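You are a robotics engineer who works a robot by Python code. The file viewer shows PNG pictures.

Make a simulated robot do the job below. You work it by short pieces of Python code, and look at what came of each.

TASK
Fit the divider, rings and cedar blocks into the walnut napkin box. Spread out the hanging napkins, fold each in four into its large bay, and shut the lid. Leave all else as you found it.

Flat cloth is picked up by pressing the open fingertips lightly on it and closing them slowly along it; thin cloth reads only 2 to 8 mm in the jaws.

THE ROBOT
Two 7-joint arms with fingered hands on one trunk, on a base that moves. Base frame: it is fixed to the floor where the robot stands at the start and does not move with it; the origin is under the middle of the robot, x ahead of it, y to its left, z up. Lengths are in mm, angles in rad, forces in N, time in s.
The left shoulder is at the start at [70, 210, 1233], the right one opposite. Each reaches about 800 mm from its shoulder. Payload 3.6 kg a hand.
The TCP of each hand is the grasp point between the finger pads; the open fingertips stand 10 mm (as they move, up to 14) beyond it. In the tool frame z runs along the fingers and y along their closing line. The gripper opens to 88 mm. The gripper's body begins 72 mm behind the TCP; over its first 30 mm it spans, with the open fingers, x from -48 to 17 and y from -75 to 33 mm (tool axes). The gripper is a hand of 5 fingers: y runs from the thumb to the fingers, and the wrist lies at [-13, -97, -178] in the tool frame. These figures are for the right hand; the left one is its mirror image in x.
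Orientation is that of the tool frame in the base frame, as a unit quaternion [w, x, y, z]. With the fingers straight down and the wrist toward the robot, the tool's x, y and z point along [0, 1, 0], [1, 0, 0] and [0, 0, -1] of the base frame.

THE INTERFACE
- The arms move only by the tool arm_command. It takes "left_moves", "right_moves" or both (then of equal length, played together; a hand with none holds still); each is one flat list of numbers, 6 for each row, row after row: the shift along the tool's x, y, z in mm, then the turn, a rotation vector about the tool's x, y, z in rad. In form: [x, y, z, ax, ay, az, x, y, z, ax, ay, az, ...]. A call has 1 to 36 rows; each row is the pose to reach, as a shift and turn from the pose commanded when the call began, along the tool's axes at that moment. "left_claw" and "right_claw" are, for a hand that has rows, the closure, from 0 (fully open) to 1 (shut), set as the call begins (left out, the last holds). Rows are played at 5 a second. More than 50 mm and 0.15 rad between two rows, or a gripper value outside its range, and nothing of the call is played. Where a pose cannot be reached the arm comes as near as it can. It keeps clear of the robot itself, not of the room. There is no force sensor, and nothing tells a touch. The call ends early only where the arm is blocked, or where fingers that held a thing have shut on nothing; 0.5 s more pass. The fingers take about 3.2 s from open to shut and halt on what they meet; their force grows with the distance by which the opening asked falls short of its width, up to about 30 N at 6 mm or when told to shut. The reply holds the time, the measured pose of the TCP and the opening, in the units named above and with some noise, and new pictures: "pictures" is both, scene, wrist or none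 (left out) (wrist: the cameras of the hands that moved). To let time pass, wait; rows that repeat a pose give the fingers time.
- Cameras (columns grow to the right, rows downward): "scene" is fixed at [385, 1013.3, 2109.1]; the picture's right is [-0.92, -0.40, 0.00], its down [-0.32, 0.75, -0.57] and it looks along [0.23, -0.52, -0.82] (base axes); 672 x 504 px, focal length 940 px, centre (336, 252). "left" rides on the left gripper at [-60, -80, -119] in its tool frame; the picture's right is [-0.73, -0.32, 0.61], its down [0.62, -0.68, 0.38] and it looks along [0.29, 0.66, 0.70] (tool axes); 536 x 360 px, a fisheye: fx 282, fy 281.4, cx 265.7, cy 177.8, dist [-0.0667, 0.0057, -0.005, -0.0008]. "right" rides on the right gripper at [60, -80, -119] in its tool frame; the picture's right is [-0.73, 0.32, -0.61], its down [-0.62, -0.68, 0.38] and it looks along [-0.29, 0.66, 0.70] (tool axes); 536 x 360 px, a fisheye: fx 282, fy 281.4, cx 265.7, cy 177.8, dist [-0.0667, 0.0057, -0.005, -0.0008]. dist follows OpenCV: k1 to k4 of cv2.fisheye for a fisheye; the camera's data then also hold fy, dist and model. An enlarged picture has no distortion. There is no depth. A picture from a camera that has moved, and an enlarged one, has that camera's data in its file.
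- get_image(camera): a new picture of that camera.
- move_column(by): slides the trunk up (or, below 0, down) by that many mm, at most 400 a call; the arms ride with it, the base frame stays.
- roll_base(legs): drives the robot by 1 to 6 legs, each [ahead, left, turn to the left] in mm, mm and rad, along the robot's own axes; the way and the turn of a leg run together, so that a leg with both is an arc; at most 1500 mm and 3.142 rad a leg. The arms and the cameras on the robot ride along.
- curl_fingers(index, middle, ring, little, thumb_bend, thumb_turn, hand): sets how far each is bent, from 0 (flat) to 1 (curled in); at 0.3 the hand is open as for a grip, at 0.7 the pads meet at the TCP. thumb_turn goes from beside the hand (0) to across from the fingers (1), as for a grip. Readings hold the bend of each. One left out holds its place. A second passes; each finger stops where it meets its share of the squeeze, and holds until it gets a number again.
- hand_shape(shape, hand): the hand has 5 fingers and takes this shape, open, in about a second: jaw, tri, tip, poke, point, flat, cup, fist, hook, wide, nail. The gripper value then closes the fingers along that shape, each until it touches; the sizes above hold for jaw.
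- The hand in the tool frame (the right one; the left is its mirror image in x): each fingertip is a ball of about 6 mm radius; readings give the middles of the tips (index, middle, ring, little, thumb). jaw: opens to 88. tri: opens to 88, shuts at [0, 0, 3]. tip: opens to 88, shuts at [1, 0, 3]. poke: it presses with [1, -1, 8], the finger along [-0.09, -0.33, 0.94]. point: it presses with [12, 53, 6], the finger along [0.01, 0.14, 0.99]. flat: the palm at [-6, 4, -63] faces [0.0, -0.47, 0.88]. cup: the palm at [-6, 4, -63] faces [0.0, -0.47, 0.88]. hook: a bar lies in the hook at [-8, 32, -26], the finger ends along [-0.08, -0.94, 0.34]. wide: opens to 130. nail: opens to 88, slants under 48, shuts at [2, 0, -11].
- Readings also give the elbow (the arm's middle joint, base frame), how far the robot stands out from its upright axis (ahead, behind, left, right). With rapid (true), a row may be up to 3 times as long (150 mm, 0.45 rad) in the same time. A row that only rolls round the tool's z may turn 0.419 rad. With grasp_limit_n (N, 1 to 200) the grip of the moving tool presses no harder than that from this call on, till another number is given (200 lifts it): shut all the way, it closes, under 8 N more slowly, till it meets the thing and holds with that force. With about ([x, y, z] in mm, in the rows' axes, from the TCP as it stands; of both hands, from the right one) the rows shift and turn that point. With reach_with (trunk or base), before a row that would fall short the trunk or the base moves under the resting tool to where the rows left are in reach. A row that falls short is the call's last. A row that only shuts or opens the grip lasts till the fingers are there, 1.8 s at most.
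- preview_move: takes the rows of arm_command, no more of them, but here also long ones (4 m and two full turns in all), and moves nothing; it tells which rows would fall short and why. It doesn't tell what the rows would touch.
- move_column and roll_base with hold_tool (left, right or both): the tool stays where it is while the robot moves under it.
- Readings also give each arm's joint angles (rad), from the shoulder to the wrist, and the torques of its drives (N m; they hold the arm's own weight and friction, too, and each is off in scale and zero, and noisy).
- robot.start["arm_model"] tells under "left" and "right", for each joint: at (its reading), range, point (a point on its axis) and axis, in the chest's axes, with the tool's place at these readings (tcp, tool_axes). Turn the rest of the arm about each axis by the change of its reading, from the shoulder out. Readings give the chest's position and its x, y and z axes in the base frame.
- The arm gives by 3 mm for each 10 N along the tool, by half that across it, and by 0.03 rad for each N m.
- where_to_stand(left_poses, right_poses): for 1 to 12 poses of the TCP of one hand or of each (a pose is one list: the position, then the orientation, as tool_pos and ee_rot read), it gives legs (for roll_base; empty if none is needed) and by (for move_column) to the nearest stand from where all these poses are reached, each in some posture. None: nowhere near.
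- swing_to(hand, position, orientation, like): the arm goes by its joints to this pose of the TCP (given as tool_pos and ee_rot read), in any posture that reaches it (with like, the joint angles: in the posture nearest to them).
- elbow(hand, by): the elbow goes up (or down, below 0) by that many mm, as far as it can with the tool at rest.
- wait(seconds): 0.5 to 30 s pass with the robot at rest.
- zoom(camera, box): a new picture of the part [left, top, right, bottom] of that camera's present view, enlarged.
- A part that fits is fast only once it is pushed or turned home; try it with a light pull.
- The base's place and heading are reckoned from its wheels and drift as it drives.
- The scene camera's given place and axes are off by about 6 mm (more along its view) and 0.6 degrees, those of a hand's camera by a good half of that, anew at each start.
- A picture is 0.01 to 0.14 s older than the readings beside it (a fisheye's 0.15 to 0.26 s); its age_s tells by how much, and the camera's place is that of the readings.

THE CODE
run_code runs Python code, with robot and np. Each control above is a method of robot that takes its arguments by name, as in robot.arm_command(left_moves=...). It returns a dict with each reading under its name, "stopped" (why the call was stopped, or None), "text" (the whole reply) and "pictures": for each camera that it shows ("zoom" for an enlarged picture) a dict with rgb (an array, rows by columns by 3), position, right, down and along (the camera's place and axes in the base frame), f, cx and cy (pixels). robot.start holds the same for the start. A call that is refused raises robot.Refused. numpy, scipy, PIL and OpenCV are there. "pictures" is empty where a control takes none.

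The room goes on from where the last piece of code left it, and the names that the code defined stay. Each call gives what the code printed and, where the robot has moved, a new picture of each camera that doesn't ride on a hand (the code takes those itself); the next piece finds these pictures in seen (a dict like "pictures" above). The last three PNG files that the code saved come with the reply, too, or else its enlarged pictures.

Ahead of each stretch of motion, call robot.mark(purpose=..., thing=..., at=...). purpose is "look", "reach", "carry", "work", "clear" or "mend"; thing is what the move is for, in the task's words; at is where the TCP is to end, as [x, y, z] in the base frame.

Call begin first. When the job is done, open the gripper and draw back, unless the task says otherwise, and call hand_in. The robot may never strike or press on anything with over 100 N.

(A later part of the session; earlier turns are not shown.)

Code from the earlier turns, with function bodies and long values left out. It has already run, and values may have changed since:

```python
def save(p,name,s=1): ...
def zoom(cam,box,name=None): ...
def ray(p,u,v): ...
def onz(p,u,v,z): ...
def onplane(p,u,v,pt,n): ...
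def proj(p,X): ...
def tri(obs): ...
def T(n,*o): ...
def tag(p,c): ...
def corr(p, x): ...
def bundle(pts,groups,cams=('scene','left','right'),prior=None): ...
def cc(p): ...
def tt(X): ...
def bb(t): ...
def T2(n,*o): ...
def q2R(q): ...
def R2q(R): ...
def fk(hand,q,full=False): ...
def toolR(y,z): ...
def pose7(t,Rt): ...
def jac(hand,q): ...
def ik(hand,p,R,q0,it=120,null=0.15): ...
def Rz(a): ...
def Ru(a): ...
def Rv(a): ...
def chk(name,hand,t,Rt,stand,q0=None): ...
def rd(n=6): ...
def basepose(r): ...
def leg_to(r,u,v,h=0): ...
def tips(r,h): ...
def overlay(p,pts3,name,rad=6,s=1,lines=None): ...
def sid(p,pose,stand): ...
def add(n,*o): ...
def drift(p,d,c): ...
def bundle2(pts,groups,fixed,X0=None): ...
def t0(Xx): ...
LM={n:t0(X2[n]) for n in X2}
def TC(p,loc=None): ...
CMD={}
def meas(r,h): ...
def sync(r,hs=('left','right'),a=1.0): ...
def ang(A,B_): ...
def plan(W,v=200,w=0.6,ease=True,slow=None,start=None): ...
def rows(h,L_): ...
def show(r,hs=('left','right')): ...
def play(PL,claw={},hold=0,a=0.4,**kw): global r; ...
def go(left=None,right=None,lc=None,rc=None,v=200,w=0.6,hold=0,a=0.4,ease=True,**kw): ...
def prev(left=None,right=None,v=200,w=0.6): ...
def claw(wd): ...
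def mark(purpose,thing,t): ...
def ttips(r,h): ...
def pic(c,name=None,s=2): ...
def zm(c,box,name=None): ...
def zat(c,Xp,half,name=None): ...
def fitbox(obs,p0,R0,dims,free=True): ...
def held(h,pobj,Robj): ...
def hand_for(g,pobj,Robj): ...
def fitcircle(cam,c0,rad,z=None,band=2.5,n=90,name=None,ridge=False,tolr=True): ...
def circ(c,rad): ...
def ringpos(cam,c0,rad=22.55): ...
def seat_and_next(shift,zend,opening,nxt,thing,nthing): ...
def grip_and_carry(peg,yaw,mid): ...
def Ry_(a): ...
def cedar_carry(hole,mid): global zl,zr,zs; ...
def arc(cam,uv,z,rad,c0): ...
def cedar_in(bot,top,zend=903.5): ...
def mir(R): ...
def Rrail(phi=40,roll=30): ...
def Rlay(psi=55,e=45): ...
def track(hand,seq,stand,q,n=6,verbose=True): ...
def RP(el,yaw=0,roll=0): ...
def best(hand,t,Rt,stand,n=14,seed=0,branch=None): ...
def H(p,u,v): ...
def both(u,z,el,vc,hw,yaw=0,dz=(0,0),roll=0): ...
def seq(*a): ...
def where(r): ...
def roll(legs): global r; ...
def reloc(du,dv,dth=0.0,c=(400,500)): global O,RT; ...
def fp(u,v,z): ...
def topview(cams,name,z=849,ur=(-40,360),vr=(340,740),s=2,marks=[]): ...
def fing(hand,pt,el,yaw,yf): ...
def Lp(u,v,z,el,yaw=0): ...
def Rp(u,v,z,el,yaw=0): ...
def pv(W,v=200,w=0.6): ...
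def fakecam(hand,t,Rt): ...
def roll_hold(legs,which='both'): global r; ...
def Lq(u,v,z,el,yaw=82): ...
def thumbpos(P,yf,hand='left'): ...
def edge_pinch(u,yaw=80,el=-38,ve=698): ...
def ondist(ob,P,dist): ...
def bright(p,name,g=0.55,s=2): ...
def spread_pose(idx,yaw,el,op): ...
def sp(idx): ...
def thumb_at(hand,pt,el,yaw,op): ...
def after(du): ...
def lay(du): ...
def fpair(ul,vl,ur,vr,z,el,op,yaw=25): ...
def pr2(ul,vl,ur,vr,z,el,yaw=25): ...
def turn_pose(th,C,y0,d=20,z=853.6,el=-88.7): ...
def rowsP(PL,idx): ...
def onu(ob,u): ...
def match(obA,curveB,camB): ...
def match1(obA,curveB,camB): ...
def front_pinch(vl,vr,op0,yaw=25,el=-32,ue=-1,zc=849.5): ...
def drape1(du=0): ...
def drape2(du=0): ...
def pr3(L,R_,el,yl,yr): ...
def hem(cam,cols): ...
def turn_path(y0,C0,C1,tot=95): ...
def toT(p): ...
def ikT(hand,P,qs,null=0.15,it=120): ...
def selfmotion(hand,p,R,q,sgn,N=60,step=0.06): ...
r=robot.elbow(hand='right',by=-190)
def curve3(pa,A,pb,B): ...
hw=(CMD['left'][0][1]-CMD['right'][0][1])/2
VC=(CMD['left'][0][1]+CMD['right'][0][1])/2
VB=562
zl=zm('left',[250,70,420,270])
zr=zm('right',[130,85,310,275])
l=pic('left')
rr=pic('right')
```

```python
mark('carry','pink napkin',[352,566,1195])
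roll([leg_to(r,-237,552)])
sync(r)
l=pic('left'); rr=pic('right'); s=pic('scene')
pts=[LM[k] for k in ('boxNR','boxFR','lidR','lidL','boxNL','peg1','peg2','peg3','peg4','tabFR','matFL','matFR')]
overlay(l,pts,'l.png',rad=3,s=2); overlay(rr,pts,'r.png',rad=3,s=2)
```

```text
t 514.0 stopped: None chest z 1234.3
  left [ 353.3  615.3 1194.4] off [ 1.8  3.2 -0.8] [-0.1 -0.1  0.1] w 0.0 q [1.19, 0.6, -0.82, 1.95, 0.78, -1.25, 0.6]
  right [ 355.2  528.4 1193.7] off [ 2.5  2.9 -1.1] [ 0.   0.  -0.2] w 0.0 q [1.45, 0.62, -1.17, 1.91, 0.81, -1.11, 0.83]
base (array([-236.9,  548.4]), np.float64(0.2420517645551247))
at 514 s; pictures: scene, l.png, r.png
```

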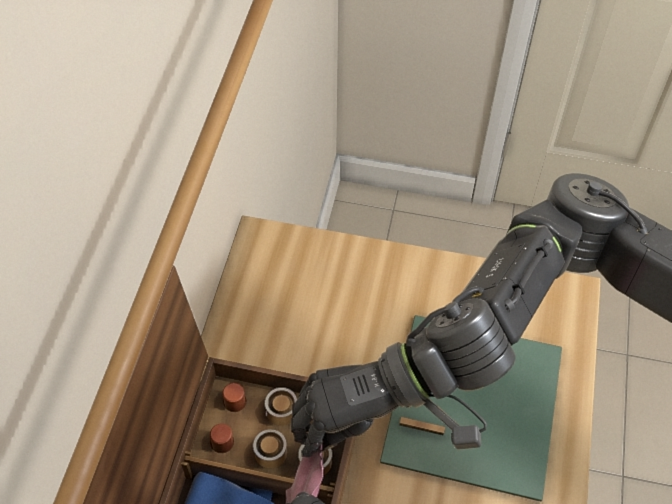

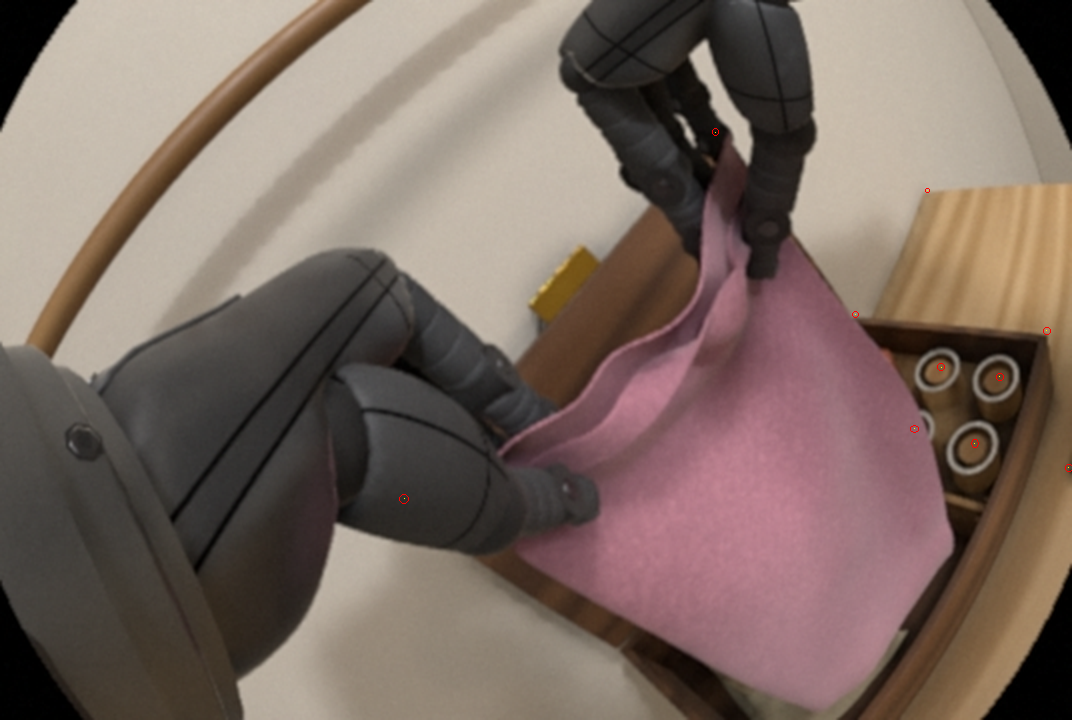

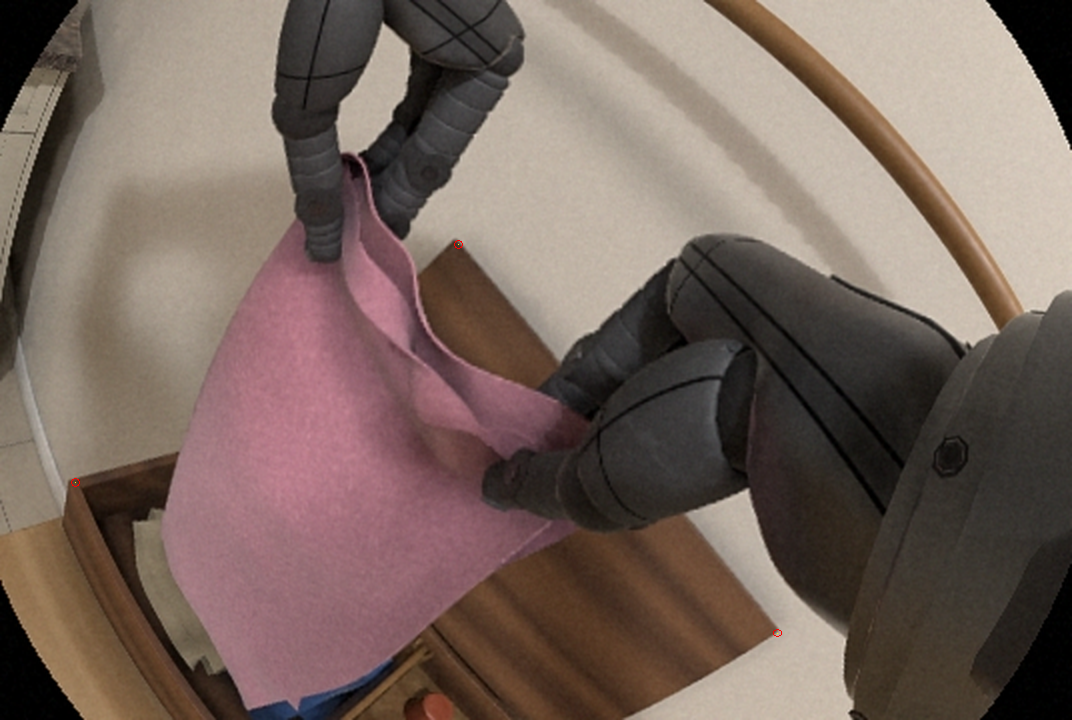

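```python
print(tri([(l,818/2,709/2),(rr,163/2,535/2)]),tri([(l,953/2,545/2),(rr,246/2,709/2)]))
zr=zm('right',[40,200,200,360]); bright(zr,'zr.png',0.6,2); zl=zm('left',[350,200,510,360]); bright(zl,'zl.png',0.6,2)
print(CMD['left'][0],CMD['right'][0])
```

```text
(array([370.7, 630.1, 934.2]), [7.1, 7.1]) (array([340.7, 510.2, 958.7]), [4.5, 4.5])
[ 353.3  615.3 1194.4] [ 355.2  528.4 1193.7]
at 517 s; pictures: zr.png, zl.png
```

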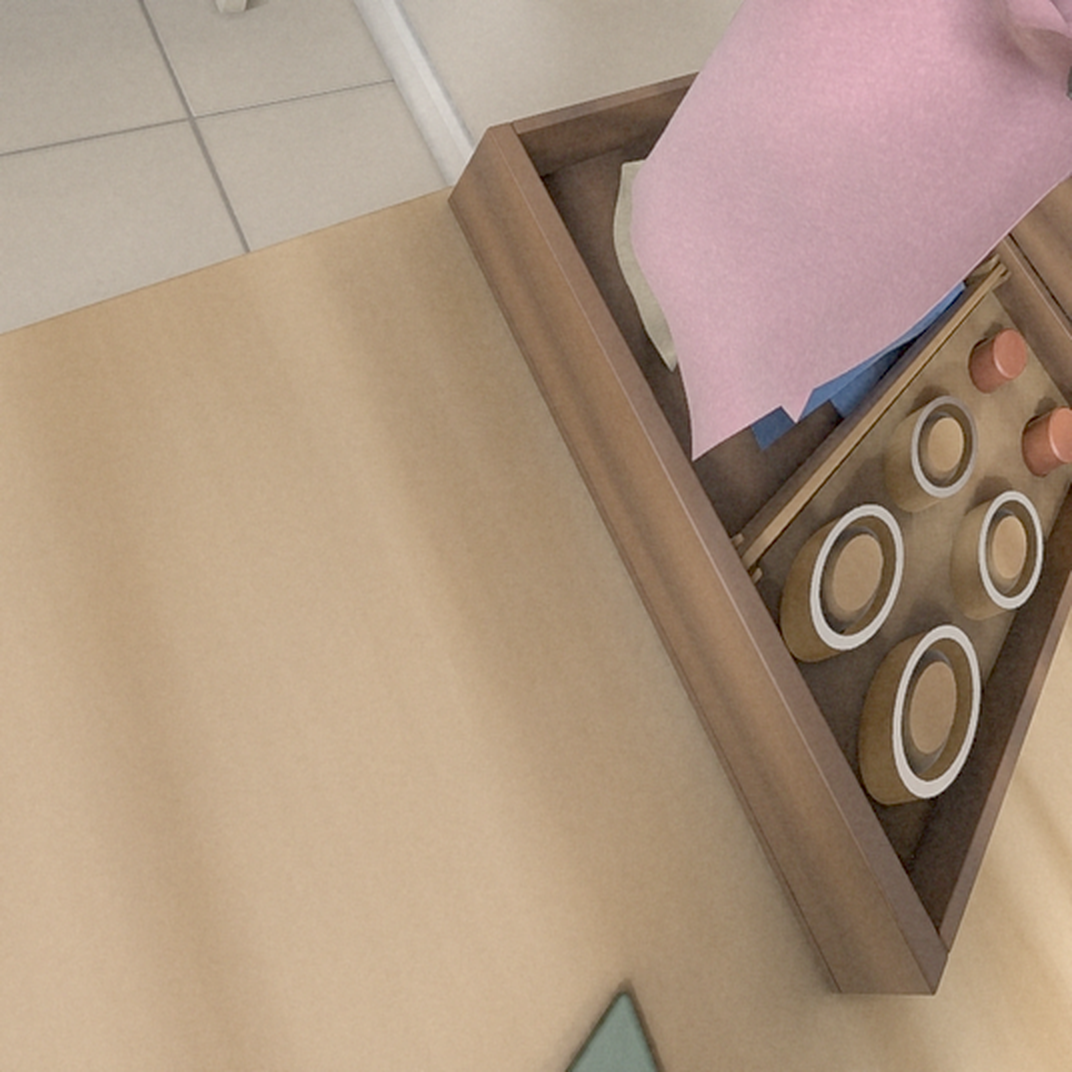

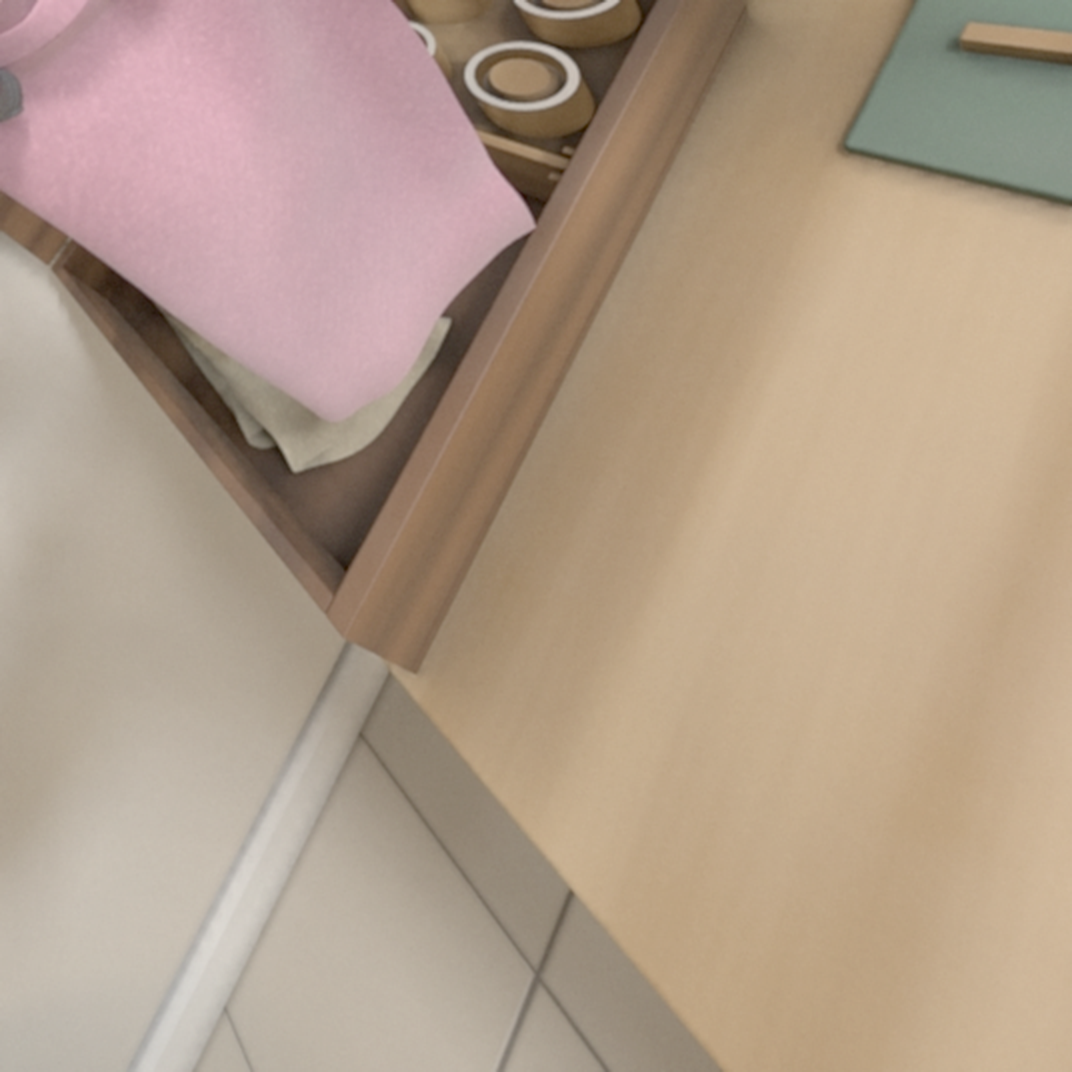

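```python
print('R corner',tri([(zl,536/2,229/2),(zr,694/2,461/2)]),'L',tri([(zl,338/2,422/2),(zr,634/2,180/2)]))
print('boxNL',tri([(zl,350/2,640/2),(zr,490/2,128/2)]),LM['boxNL'])
print('cream corners',tri([(zl,295/2,472/2),(zr,623/2,163/2)]),tri([(zl,450/2,319/2),(zr,672/2,372/2)]))
for z in (935,): print('2nd layer corner',onz(zr,797/2,423/2,z))
print('boxNR',onz(zr,937/2,958/2,919))
```

```text
R corner (array([334.9, 508. , 933.6]), [0.5, 0.5]) L (array([356.5, 630.1, 943.8]), [1.6, 1.6])
boxNL (array([332.1, 691.7, 916. ]), [0.9, 0.9]) [334.8 689.3 919.1]
cream corners (array([390.7, 668.1, 869.3]), [0.2, 0.2]) (array([375.6, 548.9, 847.2]), [0.3, 0.3])
2nd layer corner [370.9 489.2 935. ]
boxNR [336.7 313.7 919. ]
at 517 s; pictures: none, as the robot has not moved
```

```python
VB=570
W=seq(both(368,1183,-65,VB,hw,28),both(370,1150,-66,VB,hw,28),both(376,1134,-66,VB,hw,28),both(408,1117,-65,VB,hw,28),both(440,1088,-63,VB,hw,28))
print(pv(seq(both(368,1183,-65,VB,hw,28),both(370,1150,-66,VB,hw,28),both(376,1134,-66,VB,hw,28),both(408,1117,-65,VB,hw,28),both(440,1088,-63,VB,hw,28),both(480,1042,-62,VB,hw,28),both(518,998,-62,VB,hw,28),both(499,982,-65,VB,hw,28),both(472,960,-70,VB,hw,28),both(425,903,-84,VB,hw,28))))
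mark('work','pink napkin',[440,VB,1088])
go(**W,v=70,a=0.3)
l=pic('left'); rr=pic('right'); bright(l,'l.png',0.65); bright(rr,'r.png',0.65)
```

```text
(13, ['every row is in reach'])
t 521.6 stopped: None chest z 1233.7
  left [ 438.   613.3 1089.5] off [-2.   0.   1.5] [-0.   0.2 -0.1] w 0.0 q [1.08, 0.51, -0.94, 1.58, 0.7, -0.87, 0.44]
  right [ 437.2  526.4 1090.4] off [-2.8 -0.3  2.4] [-0.1 -0.   0. ] w 0.0 q [1.29, 0.52, -1.25, 1.56, 0.67, -0.78, 0.72]
at 522 s; pictures: scene, l.png, r.png
```

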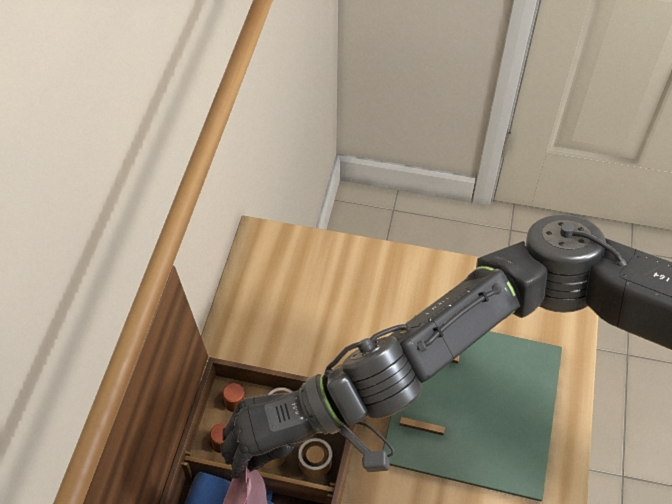

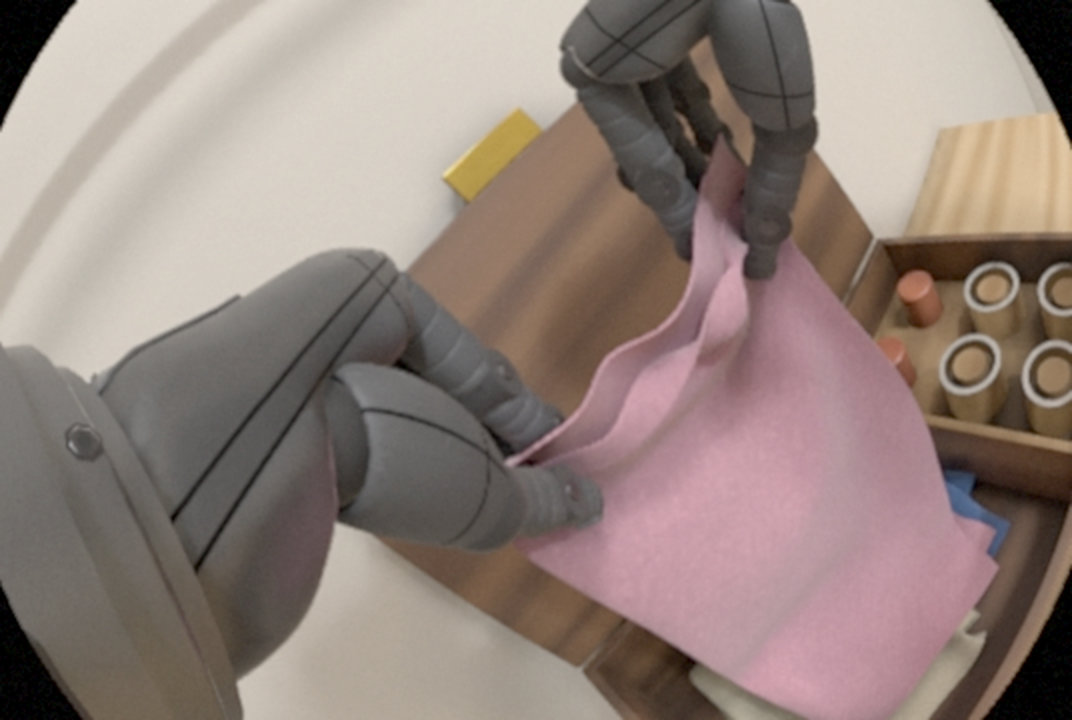

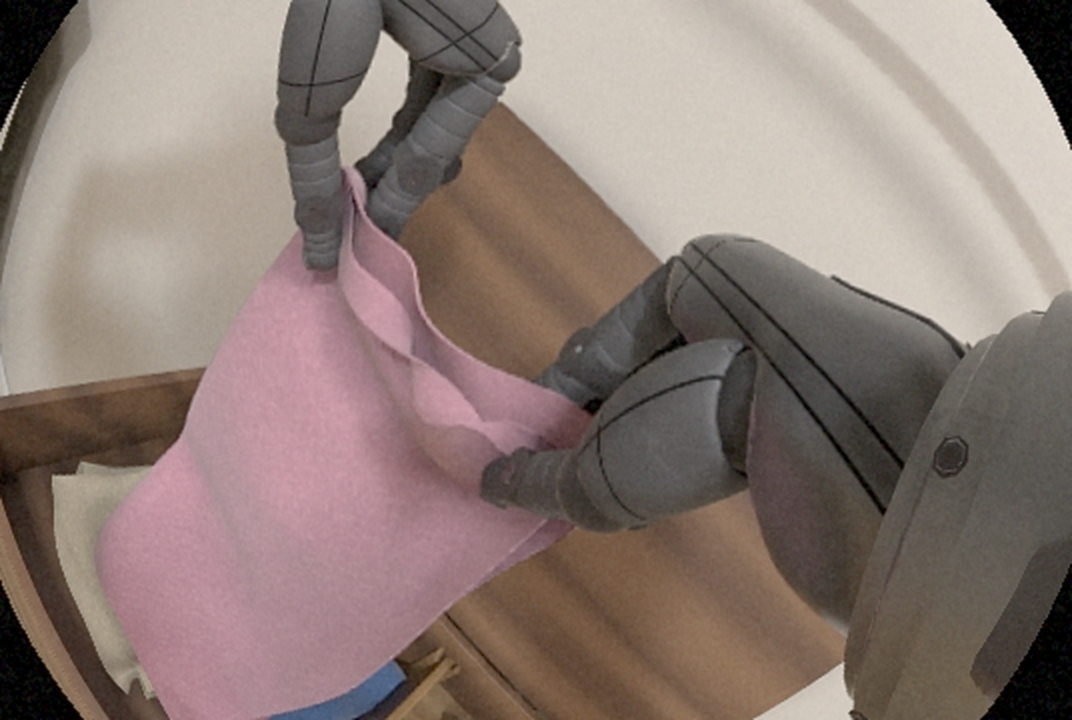

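```python
for z in (865,875,885): print(z,onz(l,998/2,567/2,z),onz(l,995/2,530/2,z),onz(l,900/2,700/2,z),onz(rr,100/2,540/2,z),onz(rr,135/2,660/2,z))
topview([l,rr],'t.png',z=878,ur=(320,570),vr=(440,700))
```

```text
865 [381.7 515.8 865. ] [395.  496.3 865. ] [393.9 600.5 865. ] [405.1 626.5 865. ] [385.3 559.7 865. ]
875 [379.1 519.3 875. ] [392.  500.4 875. ] [390.9 601.1 875. ] [401.5 622.9 875. ] [382.3 558.4 875. ]
885 [376.6 522.8 885. ] [388.9 504.6 885. ] [387.9 601.7 885. ] [397.8 619.3 885. ] [379.3 557.1 885. ]
at 522 s; pictures: t.png
```

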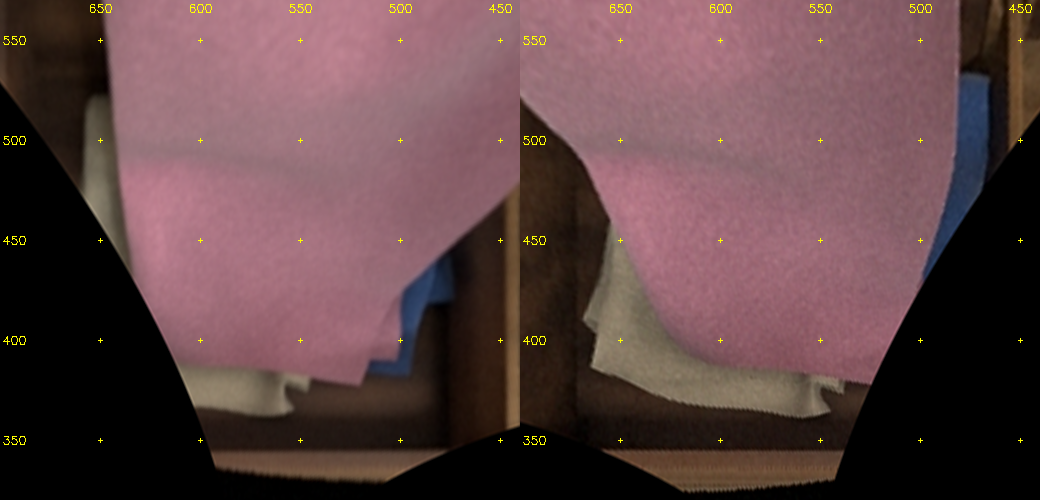

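```python
mark('work','pink napkin',[474,VB,960])
go(**seq(both(482,1043,-62,VB,hw,28),both(516,1000,-62,VB,hw,28),both(501,982,-65,VB,hw,28),both(474,960,-70,VB,hw,28)),v=70,a=0.3)
l=pic('left'); rr=pic('right'); bright(l,'l.png',0.65); bright(rr,'r.png',0.65)
topview([l,rr],'t.png',z=880,ur=(320,570),vr=(440,700))
```

```text
t 525.3 stopped: None chest z 1234.6
  left [472.9 613.  960.3] off [-1.1 -0.3  0.3] [ 0.  -0.3  0.2] w 0.0 q [1.01, 0.37, -1.02, 1.19, 0.75, -0.66, 0.26]
  right [472.9 527.2 961.3] off [-1.1  0.5  1.3] [ 0.2 -0.1  0.1] w 0.0 q [1.2, 0.36, -1.37, 1.16, 0.76, -0.56, 0.56]
at 525 s; pictures: scene, l.png, r.png, t.png
```

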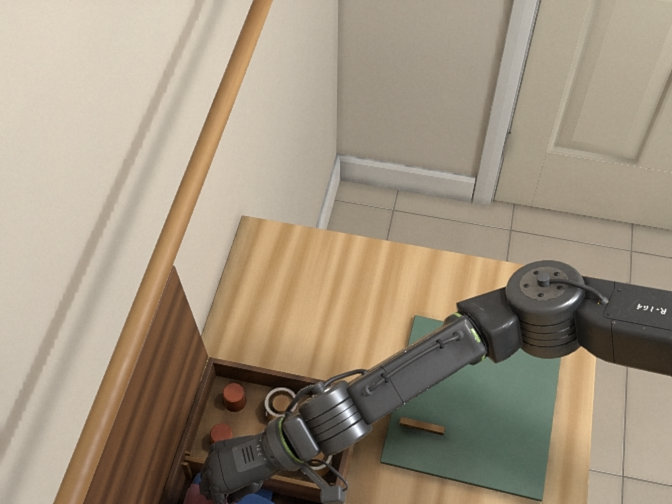

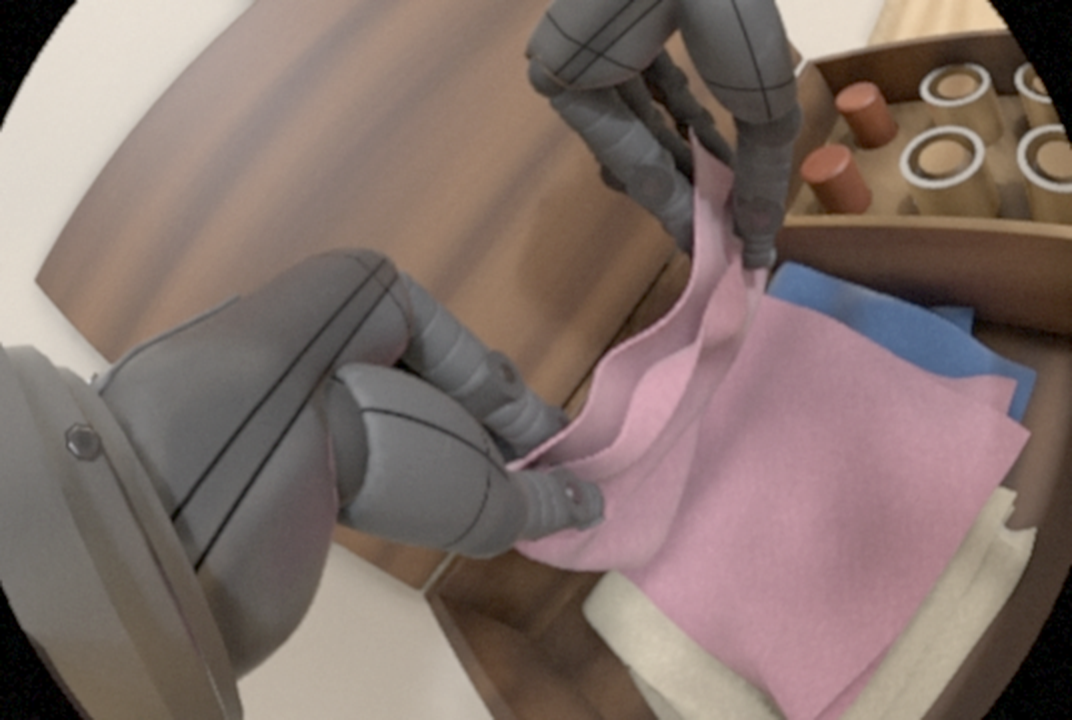

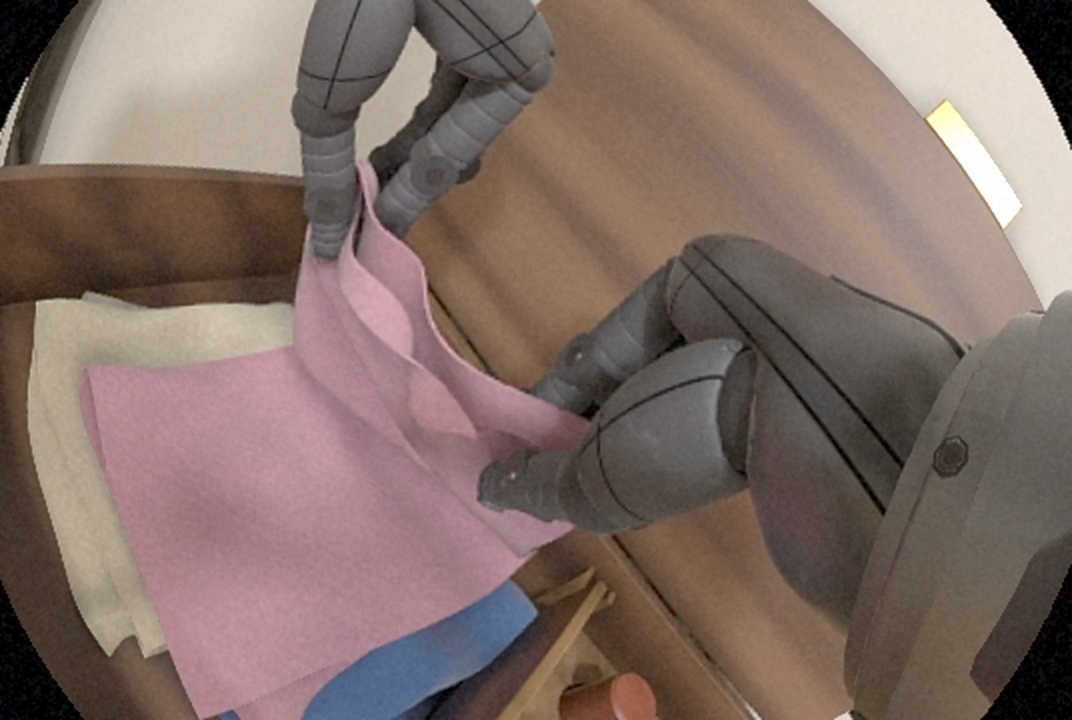

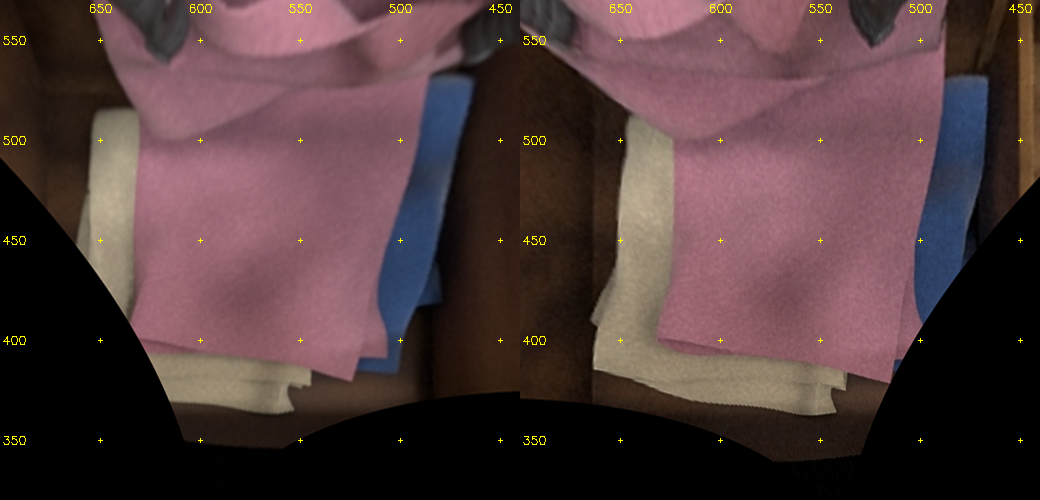

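```python
print(tri([(l,1030/2,435/2),(rr,200/2,718/2)]))
zl=zm('left',[356,180,536,360]); zr=zm('right',[0,140,220,360]); bright(zl,'zl.png',0.6,2); bright(zr,'zr.png',0.6,2)
l2=pic('left')
for z in (875,885,895): print(z,onz(rr,86/2,368/2,z),onz(l,812/2,722/2,z))
print(tri([(l,812/2,724/2),(rr,88/2,368/2)]))
```

```text
(array([383.5, 514.3, 859.9]), [0.1, 0.1])
875 [402.4 634.6 875. ] [402.6 632.5 875. ]
885 [398.8 628.1 885. ] [399.4 631.4 885. ]
895 [395.2 621.7 895. ] [396.3 630.3 895. ]
(array([401.8, 632.6, 877.7]), [0.5, 0.5])
at 525 s; pictures: zl.png, zr.png
```

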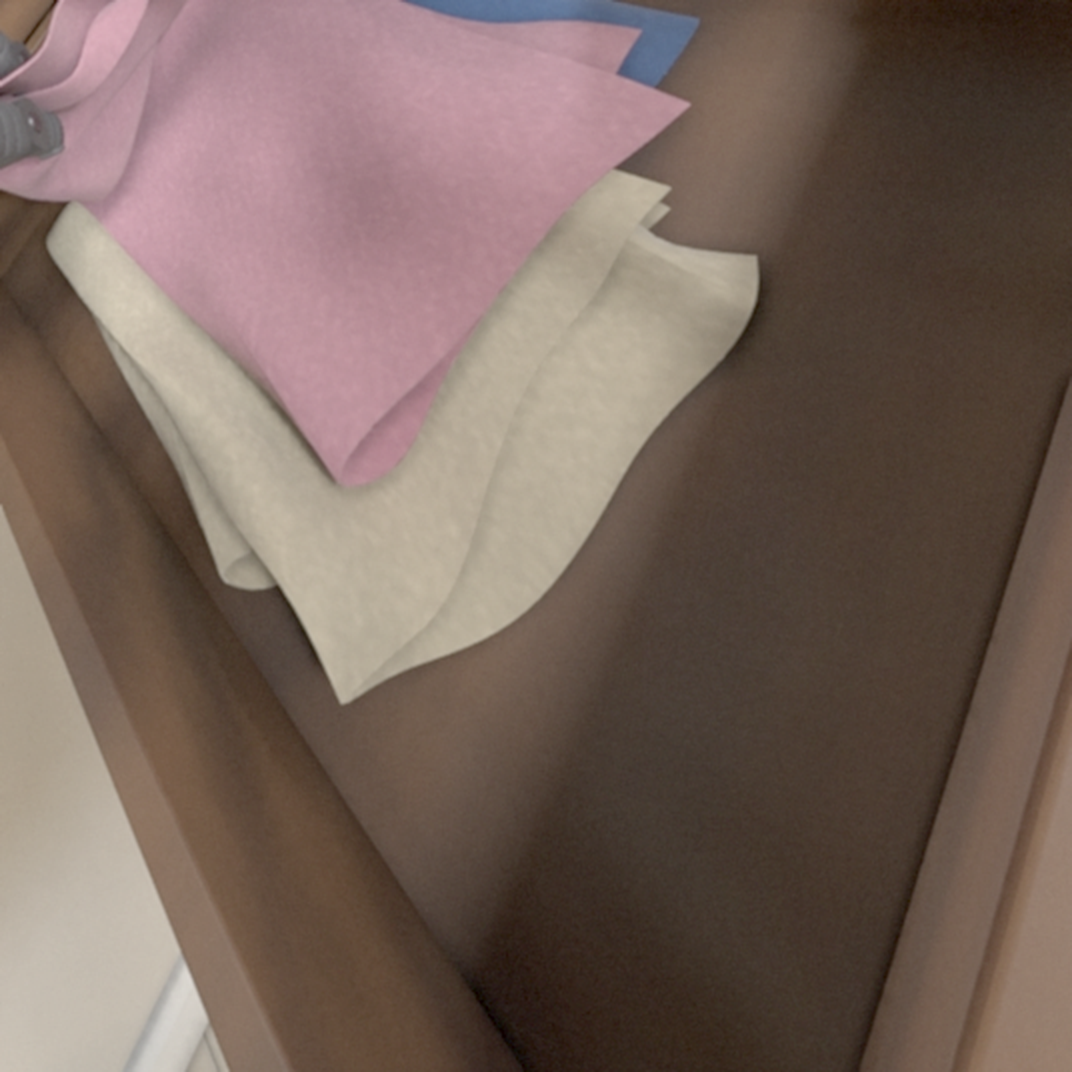

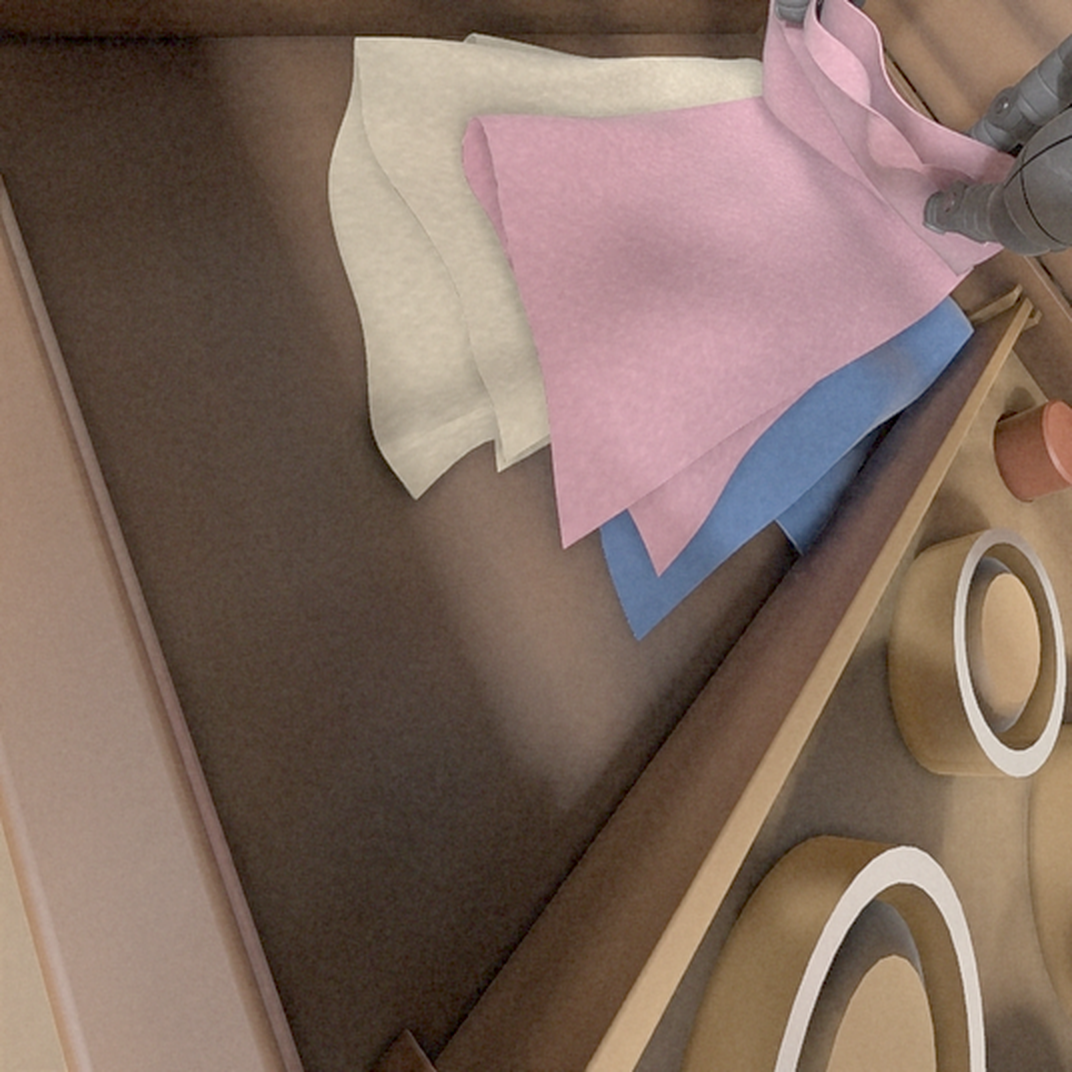

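```python
W=seq(pr3((457,612,932),(450,525,928),-77,28,28),pr3((437,611,899),(425,525,890),-84,28,28))
print(pv(W))
mark('work','pink napkin',[431,568,895])
go(**W,v=55,a=0.3)
l=pic('left'); rr=pic('right'); bright(l,'l.png',0.65); bright(rr,'r.png',0.65)
print(ttips(r,'left').round(),ttips(r,'right').round())
```

```text
(5, ['every row is in reach'])
t 528.0 stopped: None chest z 1233.7
  left [435.8 610.9 899.5] off [-1.2 -0.1  0.5] [ 0.  -0.2  0.1] w 0.0 q [1.01, 0.33, -1.11, 1.14, 0.81, -0.83, 0.26]
  right [423.9 525.7 890.6] off [-1.1  0.7  0.6] [ 0.  -0.3 -0.2] w 0.0 q [1.15, 0.34, -1.43, 1.17, 0.84, -0.72, 0.53]
[[436. 604. 896.]
 [441. 619. 895.]
 [446. 631. 898.]
 [466. 635. 911.]
 [430. 614. 894.]] [[426. 533. 887.]
 [429. 517. 886.]
 [433. 504. 890.]
 [440. 493. 901.]
 [419. 524. 887.]]
at 528 s; pictures: scene, l.png, r.png
```

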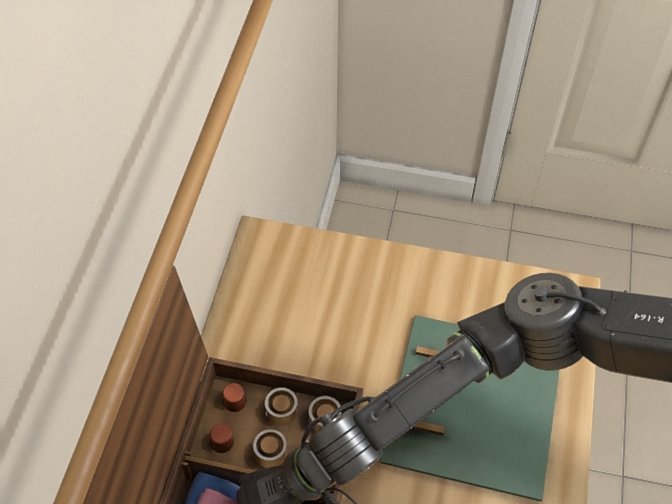

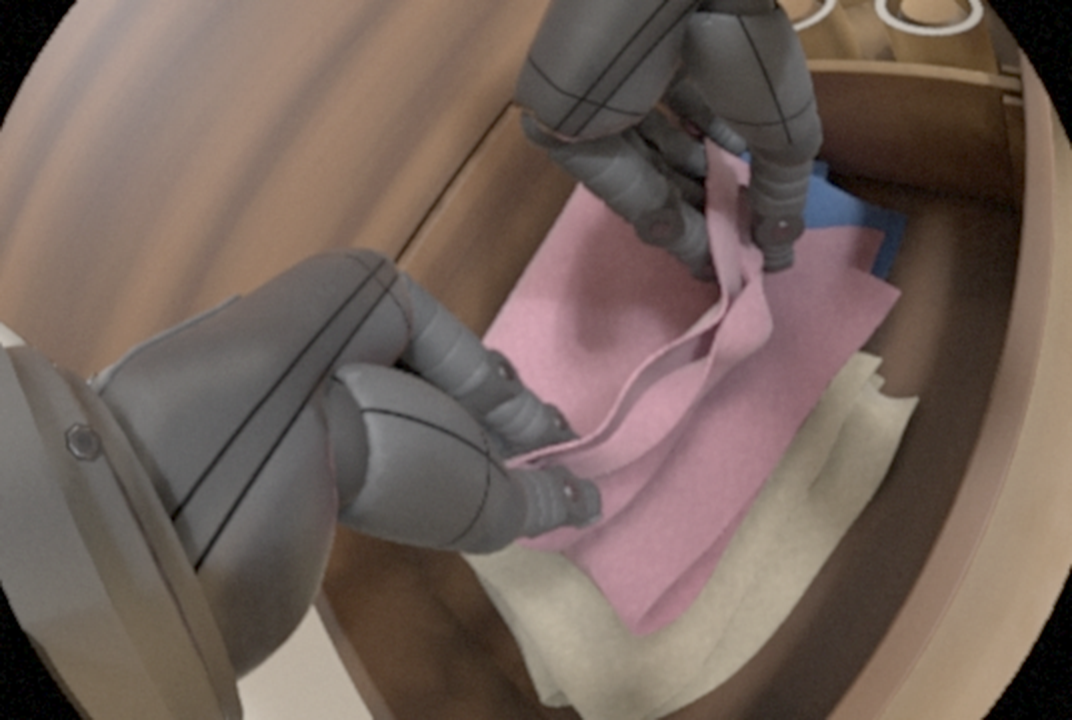

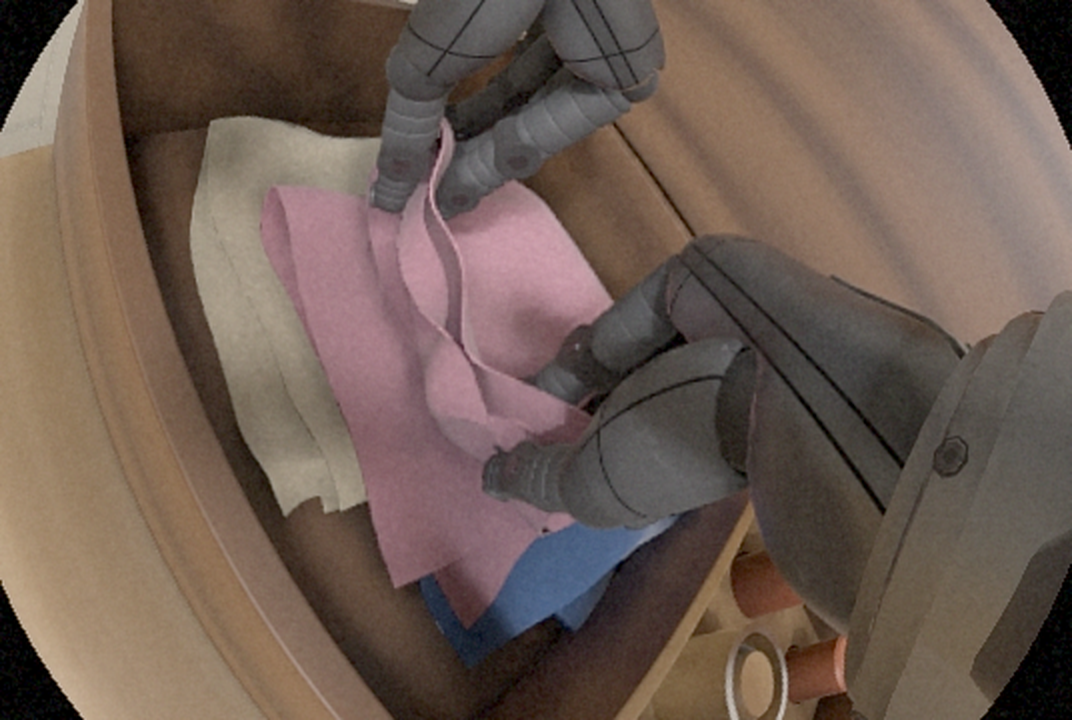

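```python
mark('clear','pink napkin',[398,568,965])
P0=pr3((437,611,899),(425,525,890),-84,28,28)
play({'left':[P0[0]]*5,'right':[P0[1]]*5},{'left':claw(29),'right':claw(29)},a=0)
go(**seq(pr3((411,611,898),(399,525,888),-84,28,28),pr3((406,613,915),(397,523,908),-82,28,28),pr3((402,616,965),(400,520,965),-72,28,28)),v=[50,60,110],a=0.4)
l=pic('left'); rr=pic('right'); bright(l,'l.png',0.65); bright(rr,'r.png',0.65)
topview([l,rr],'t.png',z=882,ur=(320,570),vr=(440,700))
```

```text
t 529.4 stopped: None chest z 1233.7
  left [436.6 611.6 899.6] off [-0.4  0.6  0.6] [ 0.2 -0.2  0.1] w 29.5 q [1.01, 0.33, -1.11, 1.14, 0.81, -0.83, 0.26]
  right [424.2 525.1 891. ] off [-0.8  0.1  1. ] [-0.1 -0.4 -0.2] w 28.8 q [1.15, 0.34, -1.43, 1.17, 0.84, -0.72, 0.53]
t 532.0 stopped: None chest z 1233.7
  left [401.4 616.7 966.1] off [-0.6  0.7  1.1] [0.1 0.1 0. ] w 29.7 q [0.91, 0.53, -1.02, 1.58, 0.61, -0.84, 0.48]
  right [399.5 519.7 965.5] off [-0.5 -0.3  0.5] [-0.1 -0.2 -0.1] w 29.5 q [1.12, 0.54, -1.34, 1.57, 0.57, -0.76, 0.78]
at 532 s; pictures: scene, l.png, r.png, t.png
```

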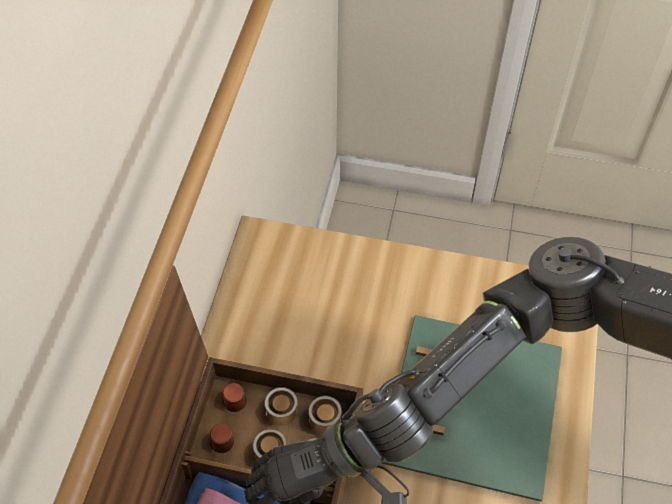

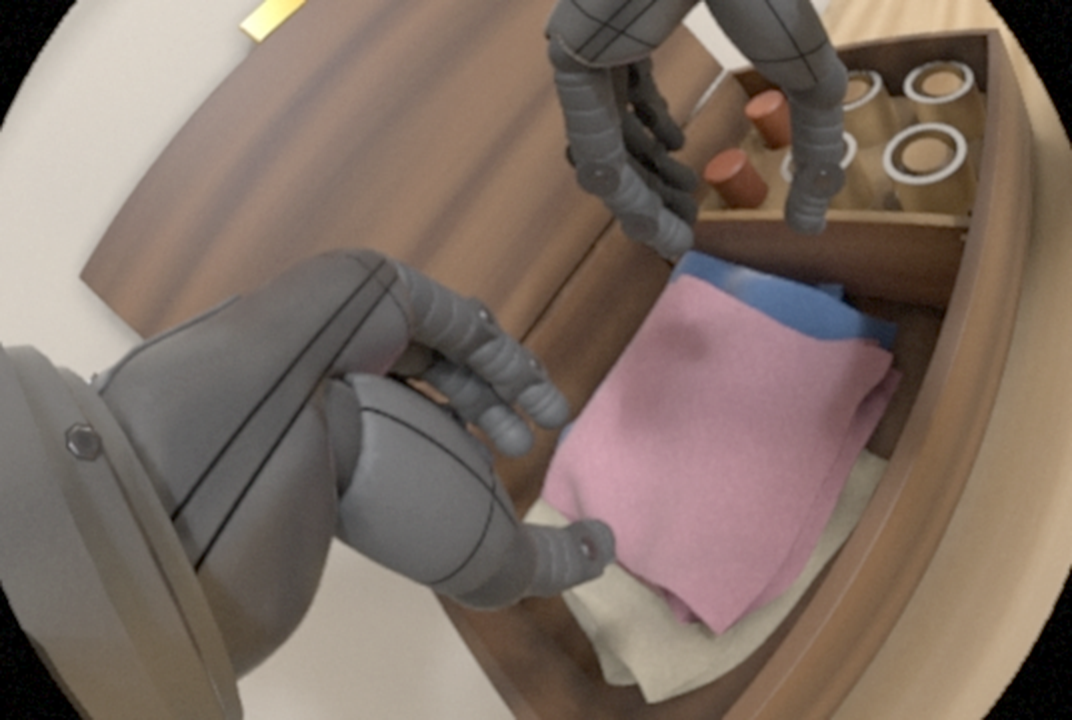

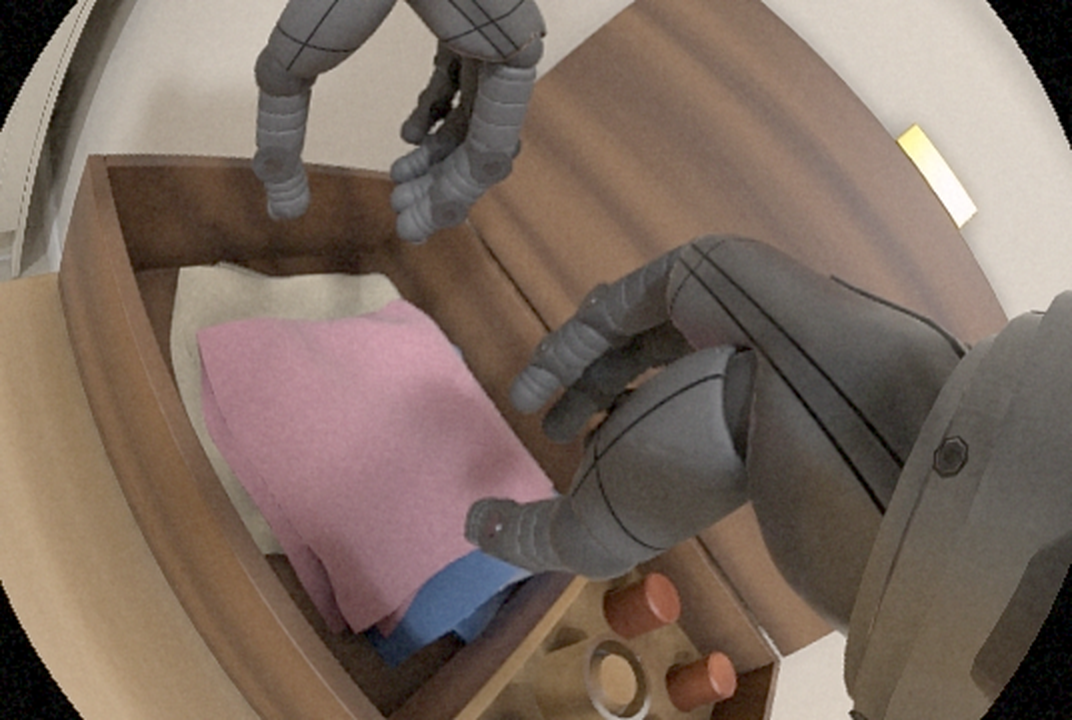

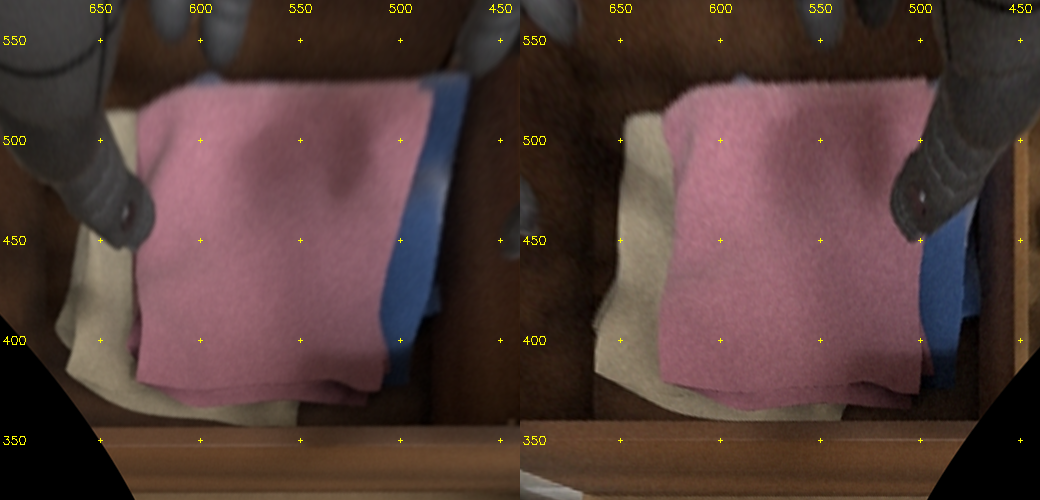

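```python
zl=zm('left',[250,110,490,360]); zr=zm('right',[60,110,300,350]); bright(zl,'zl.png',0.6,2); bright(zr,'zr.png',0.6,2)
zs=zm('scene',[160,340,380,504]); bright(zs,'zs.png',0.8,2)
```

```text
at 532 s; pictures: zl.png, zr.png, zs.png
```

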